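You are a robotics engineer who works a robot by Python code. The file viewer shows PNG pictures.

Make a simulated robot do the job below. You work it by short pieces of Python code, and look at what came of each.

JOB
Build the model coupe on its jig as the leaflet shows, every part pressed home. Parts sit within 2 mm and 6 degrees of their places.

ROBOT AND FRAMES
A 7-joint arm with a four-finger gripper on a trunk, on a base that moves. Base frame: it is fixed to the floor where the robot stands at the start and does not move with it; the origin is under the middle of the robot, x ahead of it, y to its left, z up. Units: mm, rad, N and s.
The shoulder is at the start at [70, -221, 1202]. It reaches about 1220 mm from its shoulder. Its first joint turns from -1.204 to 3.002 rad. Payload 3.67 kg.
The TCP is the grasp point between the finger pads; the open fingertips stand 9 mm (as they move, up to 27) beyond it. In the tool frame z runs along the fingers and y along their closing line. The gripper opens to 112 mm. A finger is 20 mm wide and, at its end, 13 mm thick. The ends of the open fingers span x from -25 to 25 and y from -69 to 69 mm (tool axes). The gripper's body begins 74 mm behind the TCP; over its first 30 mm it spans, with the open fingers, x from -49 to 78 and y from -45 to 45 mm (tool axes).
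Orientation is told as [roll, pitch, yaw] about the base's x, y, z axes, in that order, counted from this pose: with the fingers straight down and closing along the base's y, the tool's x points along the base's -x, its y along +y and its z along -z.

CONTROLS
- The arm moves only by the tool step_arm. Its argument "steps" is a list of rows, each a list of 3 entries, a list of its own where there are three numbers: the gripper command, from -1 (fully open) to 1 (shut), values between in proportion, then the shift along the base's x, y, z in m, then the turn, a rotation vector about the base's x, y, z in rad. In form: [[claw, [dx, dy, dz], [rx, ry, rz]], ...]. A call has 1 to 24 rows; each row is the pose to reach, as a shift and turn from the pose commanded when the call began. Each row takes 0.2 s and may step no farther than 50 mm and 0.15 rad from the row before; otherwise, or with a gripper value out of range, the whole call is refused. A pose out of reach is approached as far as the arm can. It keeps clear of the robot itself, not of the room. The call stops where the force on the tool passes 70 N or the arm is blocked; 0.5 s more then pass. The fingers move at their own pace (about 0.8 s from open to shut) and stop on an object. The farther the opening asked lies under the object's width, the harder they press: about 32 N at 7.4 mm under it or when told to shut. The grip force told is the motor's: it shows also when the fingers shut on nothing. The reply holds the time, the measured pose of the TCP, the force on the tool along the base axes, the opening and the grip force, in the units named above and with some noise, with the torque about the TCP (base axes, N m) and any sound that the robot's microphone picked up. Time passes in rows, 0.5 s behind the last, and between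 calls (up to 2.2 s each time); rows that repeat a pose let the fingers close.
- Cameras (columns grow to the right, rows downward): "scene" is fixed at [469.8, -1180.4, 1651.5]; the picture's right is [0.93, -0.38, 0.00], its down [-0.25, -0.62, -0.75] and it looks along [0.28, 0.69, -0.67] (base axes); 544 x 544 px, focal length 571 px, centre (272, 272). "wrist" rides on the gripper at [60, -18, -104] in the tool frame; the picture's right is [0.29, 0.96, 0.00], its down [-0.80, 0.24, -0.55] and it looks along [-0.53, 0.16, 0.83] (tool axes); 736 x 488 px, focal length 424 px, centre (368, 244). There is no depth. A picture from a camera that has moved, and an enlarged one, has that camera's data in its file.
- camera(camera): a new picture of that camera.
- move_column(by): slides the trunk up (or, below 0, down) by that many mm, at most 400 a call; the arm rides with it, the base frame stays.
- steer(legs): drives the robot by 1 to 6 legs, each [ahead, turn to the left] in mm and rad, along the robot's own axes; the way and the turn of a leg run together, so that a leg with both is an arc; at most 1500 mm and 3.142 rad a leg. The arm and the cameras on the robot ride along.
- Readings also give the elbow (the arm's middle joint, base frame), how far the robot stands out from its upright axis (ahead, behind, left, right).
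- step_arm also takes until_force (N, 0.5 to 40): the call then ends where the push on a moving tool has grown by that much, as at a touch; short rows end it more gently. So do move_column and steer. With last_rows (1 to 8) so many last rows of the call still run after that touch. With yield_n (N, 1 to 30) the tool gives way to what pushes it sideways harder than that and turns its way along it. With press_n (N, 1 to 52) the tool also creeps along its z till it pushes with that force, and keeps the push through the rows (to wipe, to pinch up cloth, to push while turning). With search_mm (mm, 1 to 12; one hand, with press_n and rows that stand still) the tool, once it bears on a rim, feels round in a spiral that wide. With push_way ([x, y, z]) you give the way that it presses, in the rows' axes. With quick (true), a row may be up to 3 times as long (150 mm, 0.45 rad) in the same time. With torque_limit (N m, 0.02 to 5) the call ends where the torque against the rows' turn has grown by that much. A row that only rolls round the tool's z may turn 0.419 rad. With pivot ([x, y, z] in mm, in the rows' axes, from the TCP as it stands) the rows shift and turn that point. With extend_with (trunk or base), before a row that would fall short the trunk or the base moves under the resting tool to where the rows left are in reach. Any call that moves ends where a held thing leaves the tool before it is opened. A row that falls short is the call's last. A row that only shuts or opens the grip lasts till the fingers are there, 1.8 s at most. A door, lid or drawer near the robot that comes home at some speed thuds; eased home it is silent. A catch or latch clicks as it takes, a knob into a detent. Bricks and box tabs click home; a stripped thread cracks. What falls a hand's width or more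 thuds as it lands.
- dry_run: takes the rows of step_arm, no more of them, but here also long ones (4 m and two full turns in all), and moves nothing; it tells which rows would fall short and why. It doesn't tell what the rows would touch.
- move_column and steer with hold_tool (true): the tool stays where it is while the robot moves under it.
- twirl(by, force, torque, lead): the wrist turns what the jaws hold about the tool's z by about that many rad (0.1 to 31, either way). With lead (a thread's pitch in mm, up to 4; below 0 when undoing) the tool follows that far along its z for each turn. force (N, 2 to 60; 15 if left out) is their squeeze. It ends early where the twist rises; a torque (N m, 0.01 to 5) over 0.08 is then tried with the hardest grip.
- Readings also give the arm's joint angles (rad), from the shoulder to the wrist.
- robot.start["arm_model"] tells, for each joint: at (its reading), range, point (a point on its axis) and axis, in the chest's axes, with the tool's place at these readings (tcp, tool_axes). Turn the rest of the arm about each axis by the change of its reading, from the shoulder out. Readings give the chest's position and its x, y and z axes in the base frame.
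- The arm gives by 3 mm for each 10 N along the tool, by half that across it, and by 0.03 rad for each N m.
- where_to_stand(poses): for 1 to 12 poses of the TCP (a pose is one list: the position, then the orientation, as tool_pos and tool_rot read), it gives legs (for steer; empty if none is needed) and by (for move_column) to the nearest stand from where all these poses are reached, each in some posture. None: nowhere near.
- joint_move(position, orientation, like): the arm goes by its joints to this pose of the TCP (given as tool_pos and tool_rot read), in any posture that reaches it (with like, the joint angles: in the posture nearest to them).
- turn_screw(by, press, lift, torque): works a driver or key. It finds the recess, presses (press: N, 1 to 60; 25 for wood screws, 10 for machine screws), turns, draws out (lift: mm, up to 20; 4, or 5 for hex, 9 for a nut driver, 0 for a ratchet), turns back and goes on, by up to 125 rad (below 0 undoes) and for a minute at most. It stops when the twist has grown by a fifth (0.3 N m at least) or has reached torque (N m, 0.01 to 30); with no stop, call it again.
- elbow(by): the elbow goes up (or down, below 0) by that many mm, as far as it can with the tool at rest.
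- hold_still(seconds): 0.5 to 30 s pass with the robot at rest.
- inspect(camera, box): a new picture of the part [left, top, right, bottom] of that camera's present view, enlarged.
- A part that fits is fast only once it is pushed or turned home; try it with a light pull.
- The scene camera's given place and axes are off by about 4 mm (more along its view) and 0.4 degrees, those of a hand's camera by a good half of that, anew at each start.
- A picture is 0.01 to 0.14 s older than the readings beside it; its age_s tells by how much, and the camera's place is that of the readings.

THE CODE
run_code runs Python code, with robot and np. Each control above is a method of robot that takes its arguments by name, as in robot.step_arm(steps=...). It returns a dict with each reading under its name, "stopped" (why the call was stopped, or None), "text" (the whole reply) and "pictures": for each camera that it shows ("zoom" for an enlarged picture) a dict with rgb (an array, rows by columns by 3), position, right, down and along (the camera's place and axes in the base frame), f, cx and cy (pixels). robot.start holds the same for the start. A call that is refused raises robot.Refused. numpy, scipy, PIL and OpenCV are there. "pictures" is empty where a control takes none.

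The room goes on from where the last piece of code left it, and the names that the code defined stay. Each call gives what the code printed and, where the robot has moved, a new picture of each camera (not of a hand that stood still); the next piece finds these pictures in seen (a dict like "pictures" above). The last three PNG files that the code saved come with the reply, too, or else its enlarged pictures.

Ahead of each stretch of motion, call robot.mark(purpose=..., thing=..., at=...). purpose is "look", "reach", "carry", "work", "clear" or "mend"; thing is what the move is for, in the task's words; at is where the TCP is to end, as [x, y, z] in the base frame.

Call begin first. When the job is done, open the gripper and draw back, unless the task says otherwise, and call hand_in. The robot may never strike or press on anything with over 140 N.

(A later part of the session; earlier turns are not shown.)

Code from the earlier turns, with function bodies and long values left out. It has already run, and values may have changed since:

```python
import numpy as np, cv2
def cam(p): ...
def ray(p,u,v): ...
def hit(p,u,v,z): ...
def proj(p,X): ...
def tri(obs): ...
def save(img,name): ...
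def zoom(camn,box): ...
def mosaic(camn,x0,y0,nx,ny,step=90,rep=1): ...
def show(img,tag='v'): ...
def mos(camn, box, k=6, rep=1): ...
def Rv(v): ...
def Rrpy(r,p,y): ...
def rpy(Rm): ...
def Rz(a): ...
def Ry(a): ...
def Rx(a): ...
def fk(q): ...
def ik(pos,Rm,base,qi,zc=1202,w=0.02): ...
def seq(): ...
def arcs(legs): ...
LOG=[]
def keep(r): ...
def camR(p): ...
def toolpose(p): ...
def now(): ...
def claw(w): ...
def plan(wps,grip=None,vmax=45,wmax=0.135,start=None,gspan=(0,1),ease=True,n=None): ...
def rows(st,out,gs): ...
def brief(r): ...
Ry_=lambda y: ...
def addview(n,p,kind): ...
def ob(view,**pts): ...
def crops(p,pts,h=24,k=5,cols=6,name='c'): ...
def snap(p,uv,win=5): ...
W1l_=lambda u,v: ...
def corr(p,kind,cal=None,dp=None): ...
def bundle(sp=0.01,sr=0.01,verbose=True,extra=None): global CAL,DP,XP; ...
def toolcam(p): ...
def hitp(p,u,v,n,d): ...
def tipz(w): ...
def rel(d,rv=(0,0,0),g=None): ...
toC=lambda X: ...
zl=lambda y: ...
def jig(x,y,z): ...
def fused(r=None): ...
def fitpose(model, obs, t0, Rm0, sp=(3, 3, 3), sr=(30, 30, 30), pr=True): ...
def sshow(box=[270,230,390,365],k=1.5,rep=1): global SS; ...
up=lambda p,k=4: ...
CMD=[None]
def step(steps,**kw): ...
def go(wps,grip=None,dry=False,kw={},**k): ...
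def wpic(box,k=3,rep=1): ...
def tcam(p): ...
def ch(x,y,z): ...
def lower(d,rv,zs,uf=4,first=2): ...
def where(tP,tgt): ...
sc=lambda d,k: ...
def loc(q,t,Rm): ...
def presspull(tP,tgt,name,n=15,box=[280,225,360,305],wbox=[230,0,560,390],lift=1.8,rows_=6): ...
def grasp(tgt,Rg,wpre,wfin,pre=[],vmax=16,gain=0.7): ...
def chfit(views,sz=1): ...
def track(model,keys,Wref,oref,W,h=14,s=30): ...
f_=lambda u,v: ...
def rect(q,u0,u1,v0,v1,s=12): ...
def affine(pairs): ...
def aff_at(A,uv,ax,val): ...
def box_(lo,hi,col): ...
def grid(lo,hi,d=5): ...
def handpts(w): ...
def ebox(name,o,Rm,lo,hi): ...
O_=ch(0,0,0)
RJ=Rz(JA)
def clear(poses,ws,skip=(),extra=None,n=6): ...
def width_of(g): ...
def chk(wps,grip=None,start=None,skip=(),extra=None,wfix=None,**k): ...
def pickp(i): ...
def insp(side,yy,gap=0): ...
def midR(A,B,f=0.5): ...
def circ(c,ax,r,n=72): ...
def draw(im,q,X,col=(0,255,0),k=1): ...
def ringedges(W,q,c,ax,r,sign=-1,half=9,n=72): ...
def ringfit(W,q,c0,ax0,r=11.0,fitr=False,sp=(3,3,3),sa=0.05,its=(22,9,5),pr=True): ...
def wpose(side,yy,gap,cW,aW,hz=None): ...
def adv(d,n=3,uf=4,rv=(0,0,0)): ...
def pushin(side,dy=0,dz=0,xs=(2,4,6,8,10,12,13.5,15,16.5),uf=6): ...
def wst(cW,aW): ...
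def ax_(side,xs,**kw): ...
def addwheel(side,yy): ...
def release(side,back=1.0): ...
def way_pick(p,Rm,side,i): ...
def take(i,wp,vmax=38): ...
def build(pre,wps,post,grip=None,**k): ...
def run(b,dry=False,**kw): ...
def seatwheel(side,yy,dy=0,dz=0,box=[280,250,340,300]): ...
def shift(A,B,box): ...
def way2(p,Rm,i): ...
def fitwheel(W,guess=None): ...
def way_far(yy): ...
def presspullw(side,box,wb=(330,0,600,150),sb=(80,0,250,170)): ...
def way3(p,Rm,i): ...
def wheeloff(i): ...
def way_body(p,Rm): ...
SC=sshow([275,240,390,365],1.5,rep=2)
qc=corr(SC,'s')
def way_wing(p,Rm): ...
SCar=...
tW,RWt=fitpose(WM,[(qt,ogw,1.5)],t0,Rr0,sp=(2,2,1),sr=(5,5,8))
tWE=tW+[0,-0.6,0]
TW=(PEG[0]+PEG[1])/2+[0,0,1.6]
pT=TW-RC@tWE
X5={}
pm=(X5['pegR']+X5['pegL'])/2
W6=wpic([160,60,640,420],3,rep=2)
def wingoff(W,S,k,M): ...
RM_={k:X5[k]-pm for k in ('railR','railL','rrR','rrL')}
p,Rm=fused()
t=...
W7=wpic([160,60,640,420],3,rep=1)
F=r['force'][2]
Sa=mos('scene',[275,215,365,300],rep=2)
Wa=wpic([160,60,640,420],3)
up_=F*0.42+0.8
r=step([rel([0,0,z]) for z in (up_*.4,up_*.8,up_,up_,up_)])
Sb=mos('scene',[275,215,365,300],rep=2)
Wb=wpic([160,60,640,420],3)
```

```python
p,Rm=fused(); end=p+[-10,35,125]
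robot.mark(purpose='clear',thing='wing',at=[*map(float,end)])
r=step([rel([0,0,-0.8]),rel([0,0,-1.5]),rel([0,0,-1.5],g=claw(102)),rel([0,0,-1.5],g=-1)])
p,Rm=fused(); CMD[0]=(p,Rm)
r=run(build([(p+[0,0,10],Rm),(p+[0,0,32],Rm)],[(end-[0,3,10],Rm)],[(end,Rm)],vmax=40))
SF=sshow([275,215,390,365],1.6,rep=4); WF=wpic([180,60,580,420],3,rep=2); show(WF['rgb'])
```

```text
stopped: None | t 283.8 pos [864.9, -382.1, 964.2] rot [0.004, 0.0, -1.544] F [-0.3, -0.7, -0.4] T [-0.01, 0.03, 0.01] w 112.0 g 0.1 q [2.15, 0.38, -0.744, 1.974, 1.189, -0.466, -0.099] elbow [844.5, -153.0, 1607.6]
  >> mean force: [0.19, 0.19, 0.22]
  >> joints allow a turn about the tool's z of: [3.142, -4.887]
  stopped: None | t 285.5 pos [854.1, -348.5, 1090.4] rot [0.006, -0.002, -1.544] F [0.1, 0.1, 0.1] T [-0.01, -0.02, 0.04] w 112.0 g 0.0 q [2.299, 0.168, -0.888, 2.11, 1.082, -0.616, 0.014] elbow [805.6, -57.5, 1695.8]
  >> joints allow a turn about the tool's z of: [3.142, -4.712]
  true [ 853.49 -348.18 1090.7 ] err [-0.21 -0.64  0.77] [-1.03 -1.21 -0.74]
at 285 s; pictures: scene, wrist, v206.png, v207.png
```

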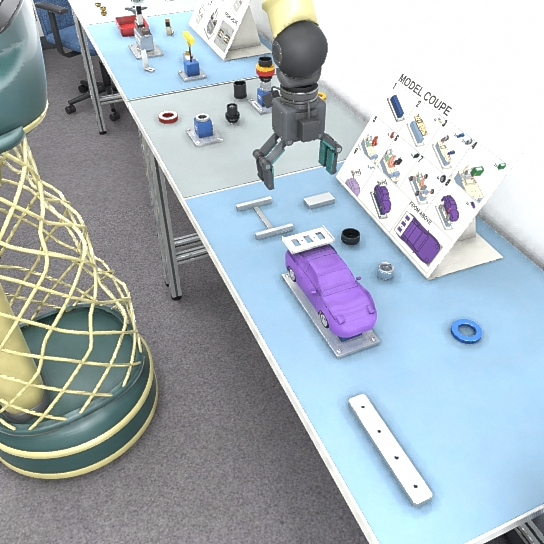

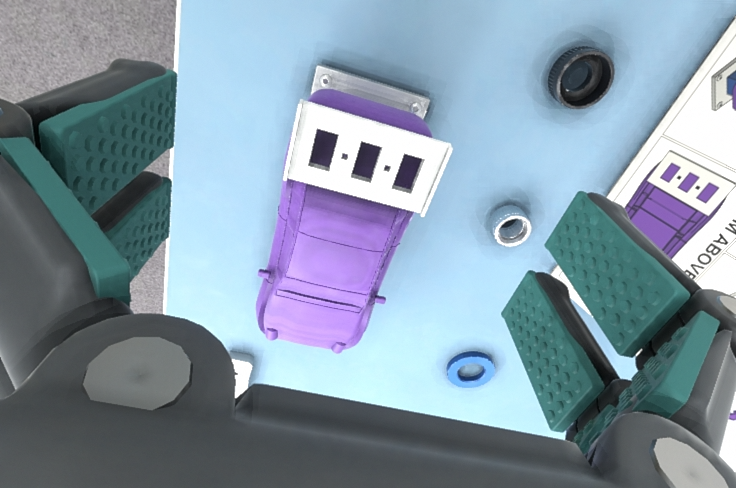

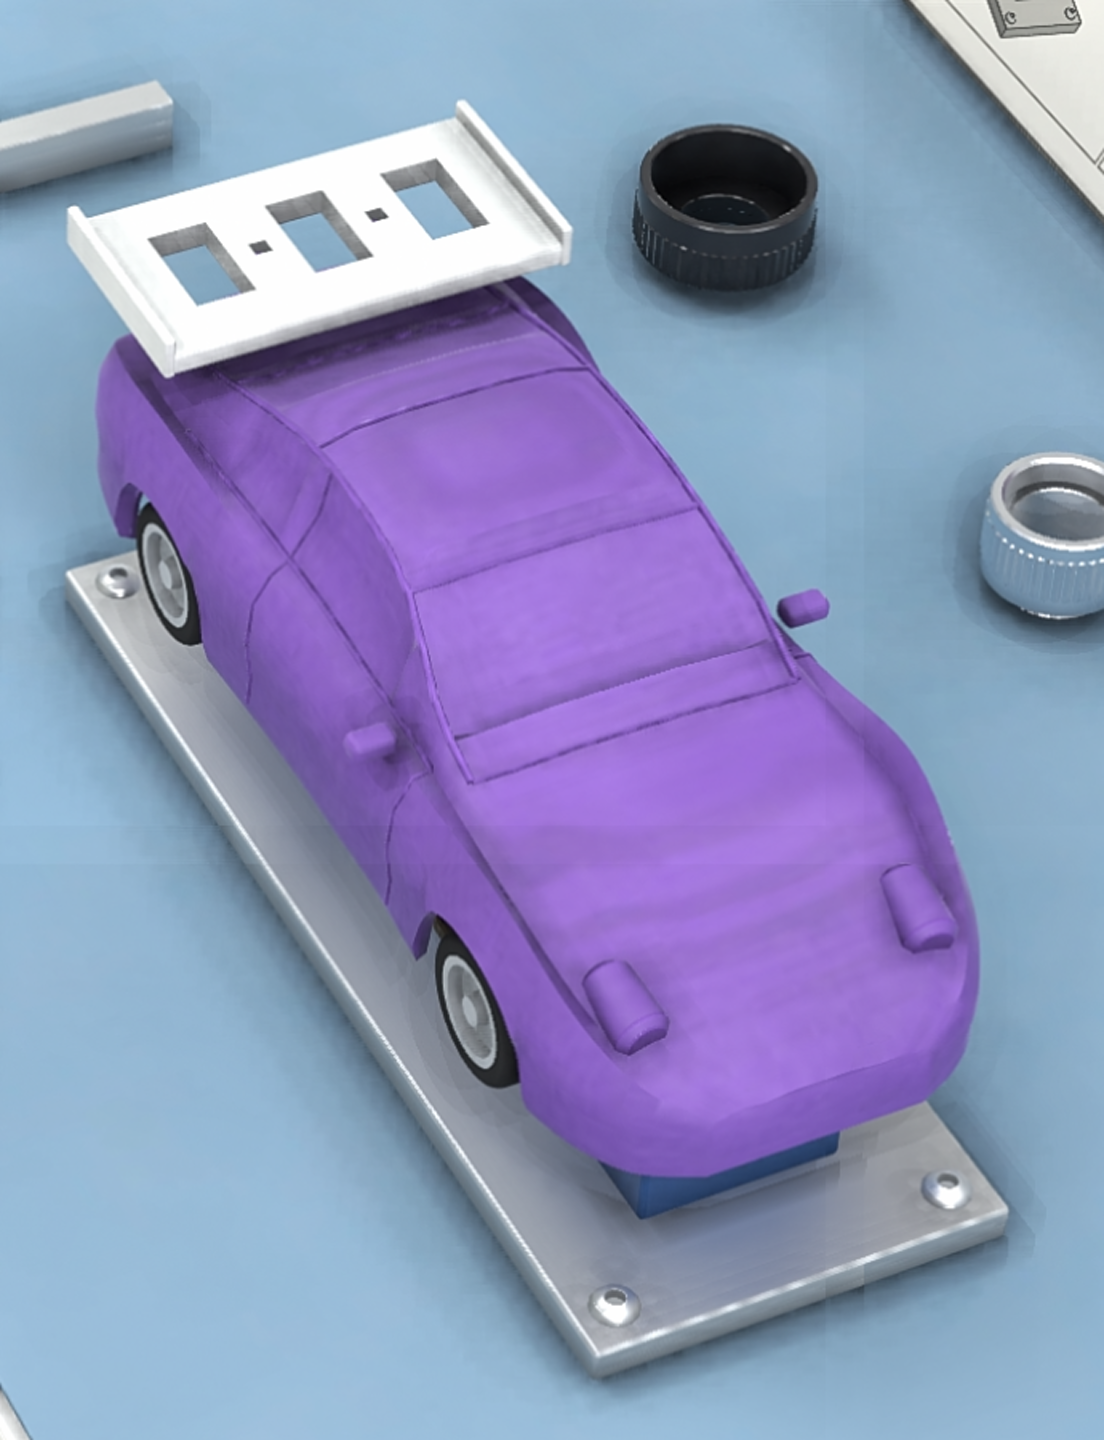

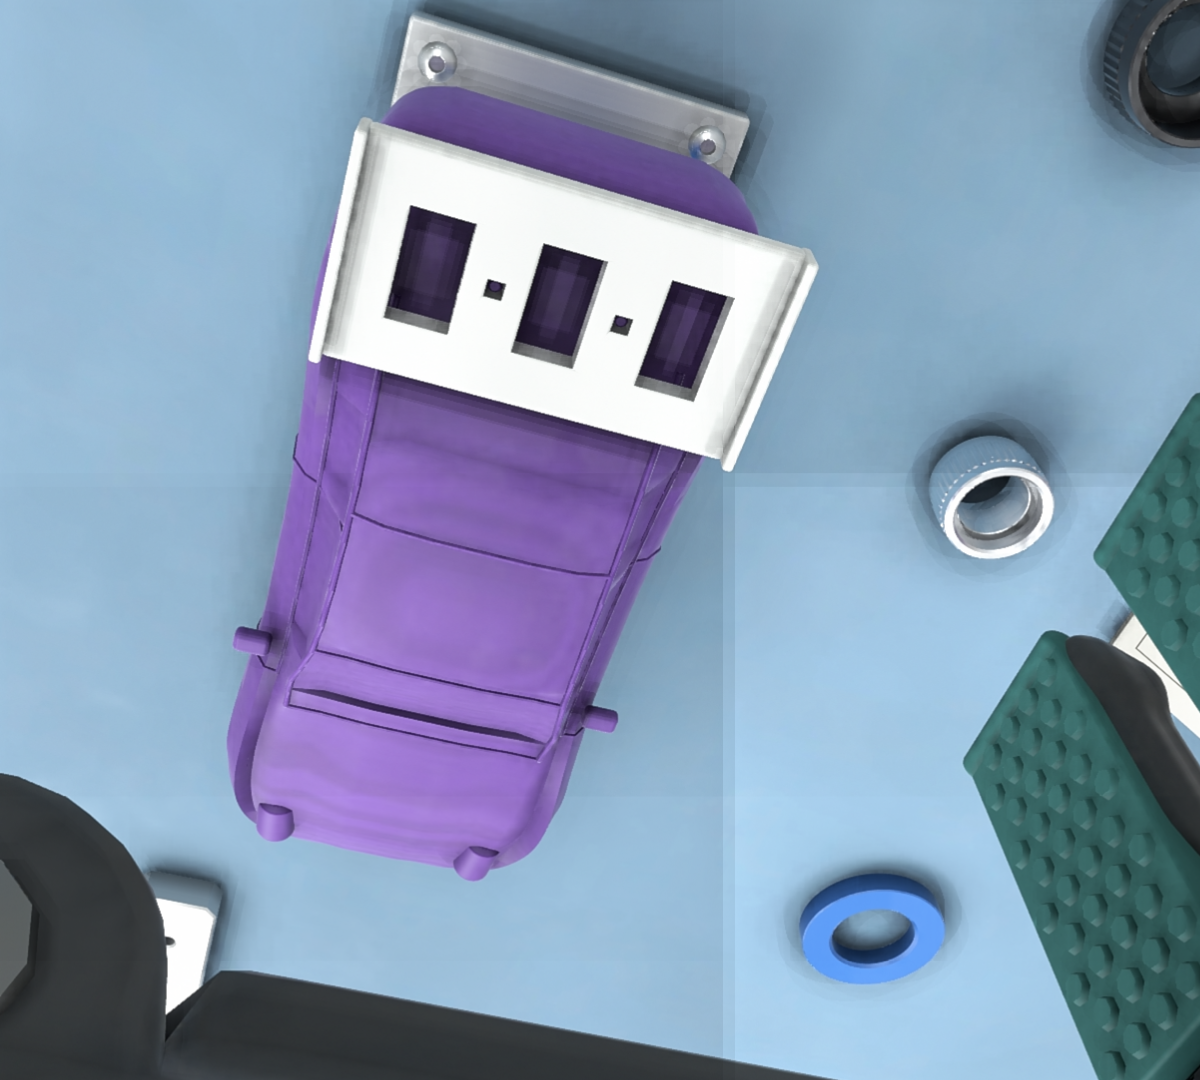

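```python
qf=corr(SF,'s'); qwf=corr(WF,'w'); X={}
for k,(a,b) in dict(hR=((494,289),(260,247)),hL=((621,325),(377,215)),a1=((411,205),(148,238)),c3=((693,401),(490,223)),c2=((734,297),(437,160)),a4=((384,316),(197,306)),rrR=((352,515),(323,447)),rrL=((610,575),(589,367)),rfR=((316,651),(415,594)),rfL=((563,705),(698,507)),wsR=((287,705),(473,783)),wsL=((539,758),(798,679))).items():
    X[k],_=tri([(qwf,*a),(qf,b[0]/1.6,b[1]/1.6)]); print(k,RJ.T@(X[k]-O_))
for nm,a,b in (('front',(443,724),(470,1007)),('rear',(153,316),(166,573))):
    print(nm,'hub before body',RJ.T@(hitp(qc,a[0]/1.5,a[1]/1.5,RJ[:,0],RJ[:,0]@O_-46.2)-O_),'now',RJ.T@(hitp(qf,b[0]/1.6,b[1]/1.6,RJ[:,0],RJ[:,0]@O_-46.2)-O_))
print([(round(r['time'],1),[l for l in r['text'].split('\n') if l.startswith('heard')]) for r in LOG if 'heard' in r.get('text','')])
A=robot.start['pictures']['scene']['rgb']; B=robot.camera(camera='scene')['pictures']['scene']['rgb']
show(cv2.resize(np.hstack([A,B]).astype(np.uint8),None,fx=1.7,fy=1.7,interpolation=cv2.INTER_CUBIC))
```

```text
hR [-12.33  95.09  61.47]
hL [14.13 94.92 61.47]
a1 [-31.84 106.97  61.44]
c3 [33.82 83.02 61.66]
c2 [ 33.97 106.81  61.1 ]
a4 [-32.03  83.26  61.27]
rrR [-28.48  34.61  60.72]
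rrL [30.95 35.36 60.57]
rfR [-29.51  -7.76  57.59]
rfL [32.22 -7.29 57.48]
wsR [-33.86 -42.28  40.02]
wsL [ 35.96 -41.88  39.96]
front hub before body [-46.2  -68.79   8.55] now [-46.2  -67.71   8.94]
rear hub before body [-46.2   67.61   6.19] now [-46.2   66.35   8.33]
[(51.9, ['heard: snap']), (80.8, ['heard: snap']), (132.7, ['heard: snap']), (152.0, ['heard: snap']), (173.0, ['heard: snap']), (191.7, ['heard: snap']), (193.4, ['heard: pop']), (197.0, ['heard: snap']), (221.7, ['heard: snap']), (243.8, ['heard: snap']), (263.0, ['heard: snap']), (280.2, ['heard: snap'])]
at 285 s; pictures: v208.png
```

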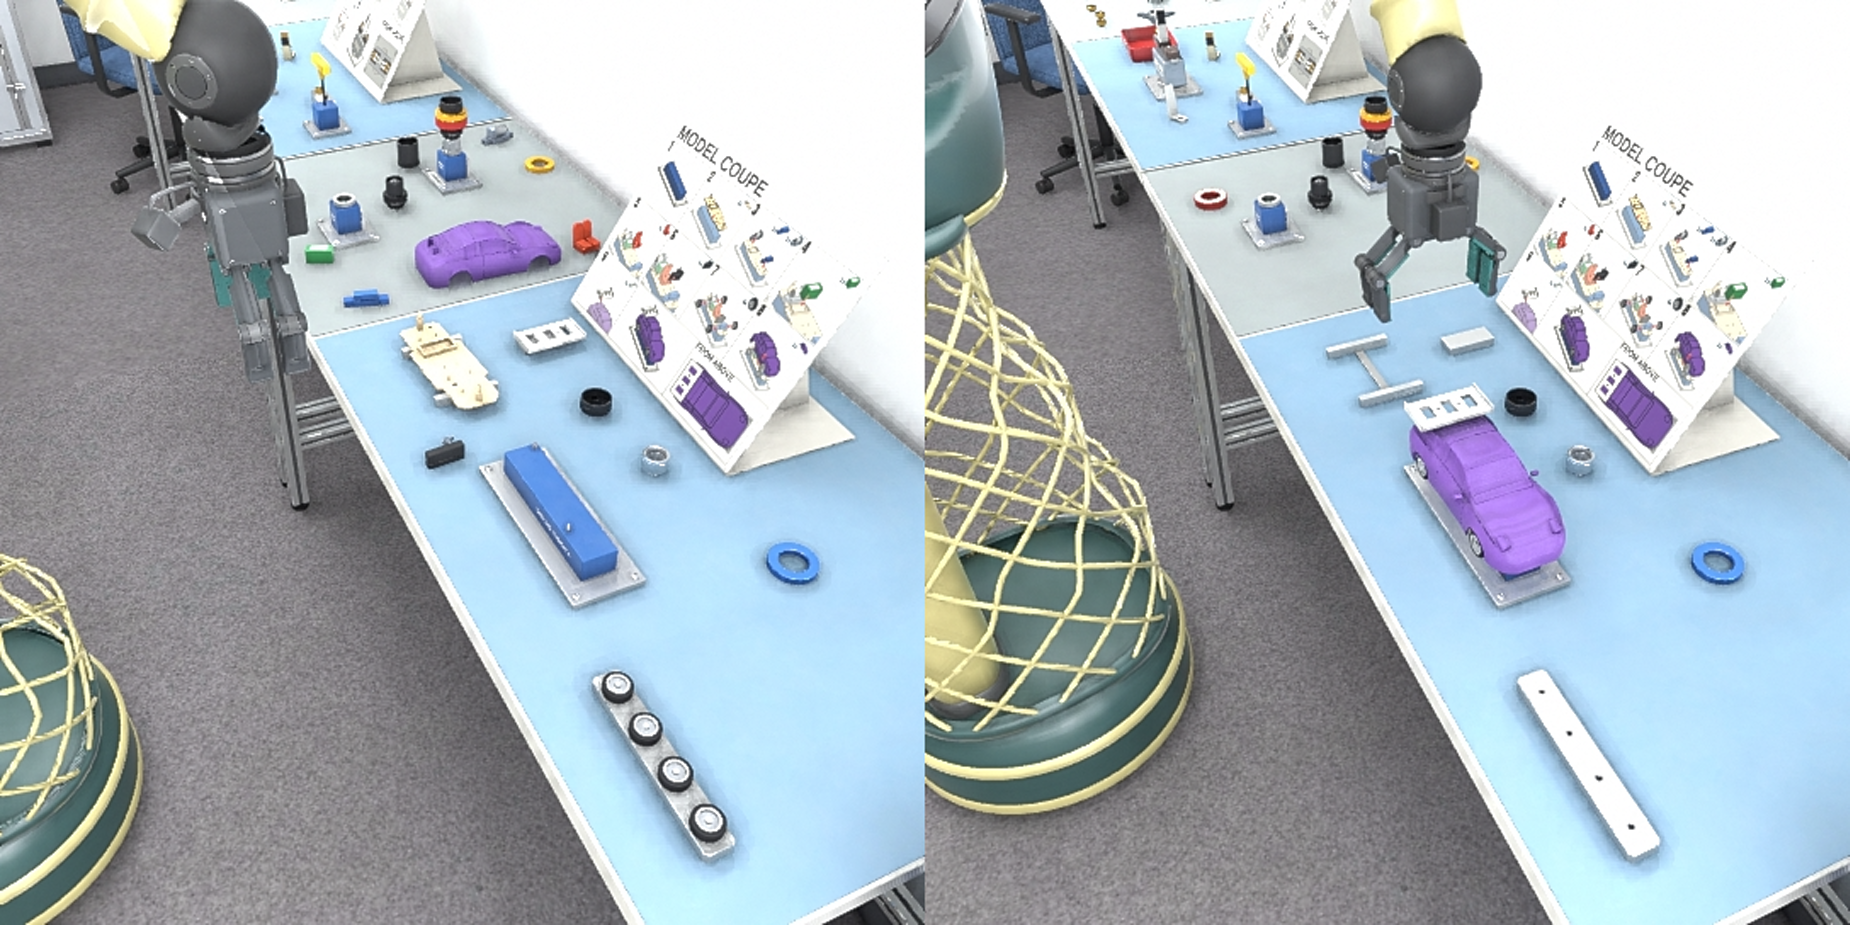

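```python
def patchshift(A,B,X,h=22,s=10):
    qa,qb_=corr(A,'s'),corr(B,'s'); ua=proj(qa,np.array([X]))[0]; ub=proj(qb_,np.array([X]))[0]
    ga=cv2.resize(cv2.cvtColor(A['rgb'],cv2.COLOR_RGB2GRAY).astype(np.float32),None,fx=4,fy=4,interpolation=cv2.INTER_CUBIC); gb=cv2.resize(cv2.cvtColor(B['rgb'],cv2.COLOR_RGB2GRAY).astype(np.float32),None,fx=4,fy=4,interpolation=cv2.INTER_CUBIC)
    a=np.round(ua*4).astype(int); b=np.round(ub*4).astype(int); T=ga[a[1]-4*h:a[1]+4*h,a[0]-2*h:a[0]+2*h]; I=gb[b[1]-4*(h+s):b[1]+4*(h+s),b[0]-2*h-4*s:b[0]+2*h+4*s]
    m=cv2.matchTemplate(I,T,cv2.TM_CCOEFF_NORMED); _,mx,_,l=cv2.minMaxLoc(m); return (np.array(l)-4*s)/4,round(mx,2)
hF=hitp(qc,443/1.5,724/1.5,RJ[:,0],RJ[:,0]@O_-46.2); hR_=hitp(qc,153/1.5,316/1.5,RJ[:,0],RJ[:,0]@O_-46.2); scr=hit(qc,576/1.5,997/1.5,862)
for nm,A in (('before body',SC),('body released',SCar)):
    print(nm,'-> now: front',patchshift(A,SF,hF),'rear',patchshift(A,SF,hR_),'screw',patchshift(A,SF,scr))
print('wing pressed 12 N -> now: rear',patchshift(Sa,SF,hR_))
for d in np.eye(3): print(d,proj(qf,np.array([hF+RJ@d]))[0]-proj(qf,np.array([hF]))[0])
```

```text
before body -> now: front (array([-1.25, -0.25]), 0.98) rear (array([ 0.25, -1.  ]), 0.95) screw (array([0., 0.]), 0.98)
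body released -> now: front (array([-1. , -0.5]), 0.98) rear (array([-1. , -0.5]), 0.98) screw (array([-0.25, -0.25]), 0.98)
wing pressed 12 N -> now: rear (array([-0.5 , -0.25]), 0.99)
[1. 0. 0.] [ 2.97 -0.98]
[0. 1. 0.] [-1.55 -2.22]
[0. 0. 1.] [ 0.19 -2.32]
at 285 s; pictures: none, as the robot has not moved
```

Request:
hand_in()

```text
Handed in.
```

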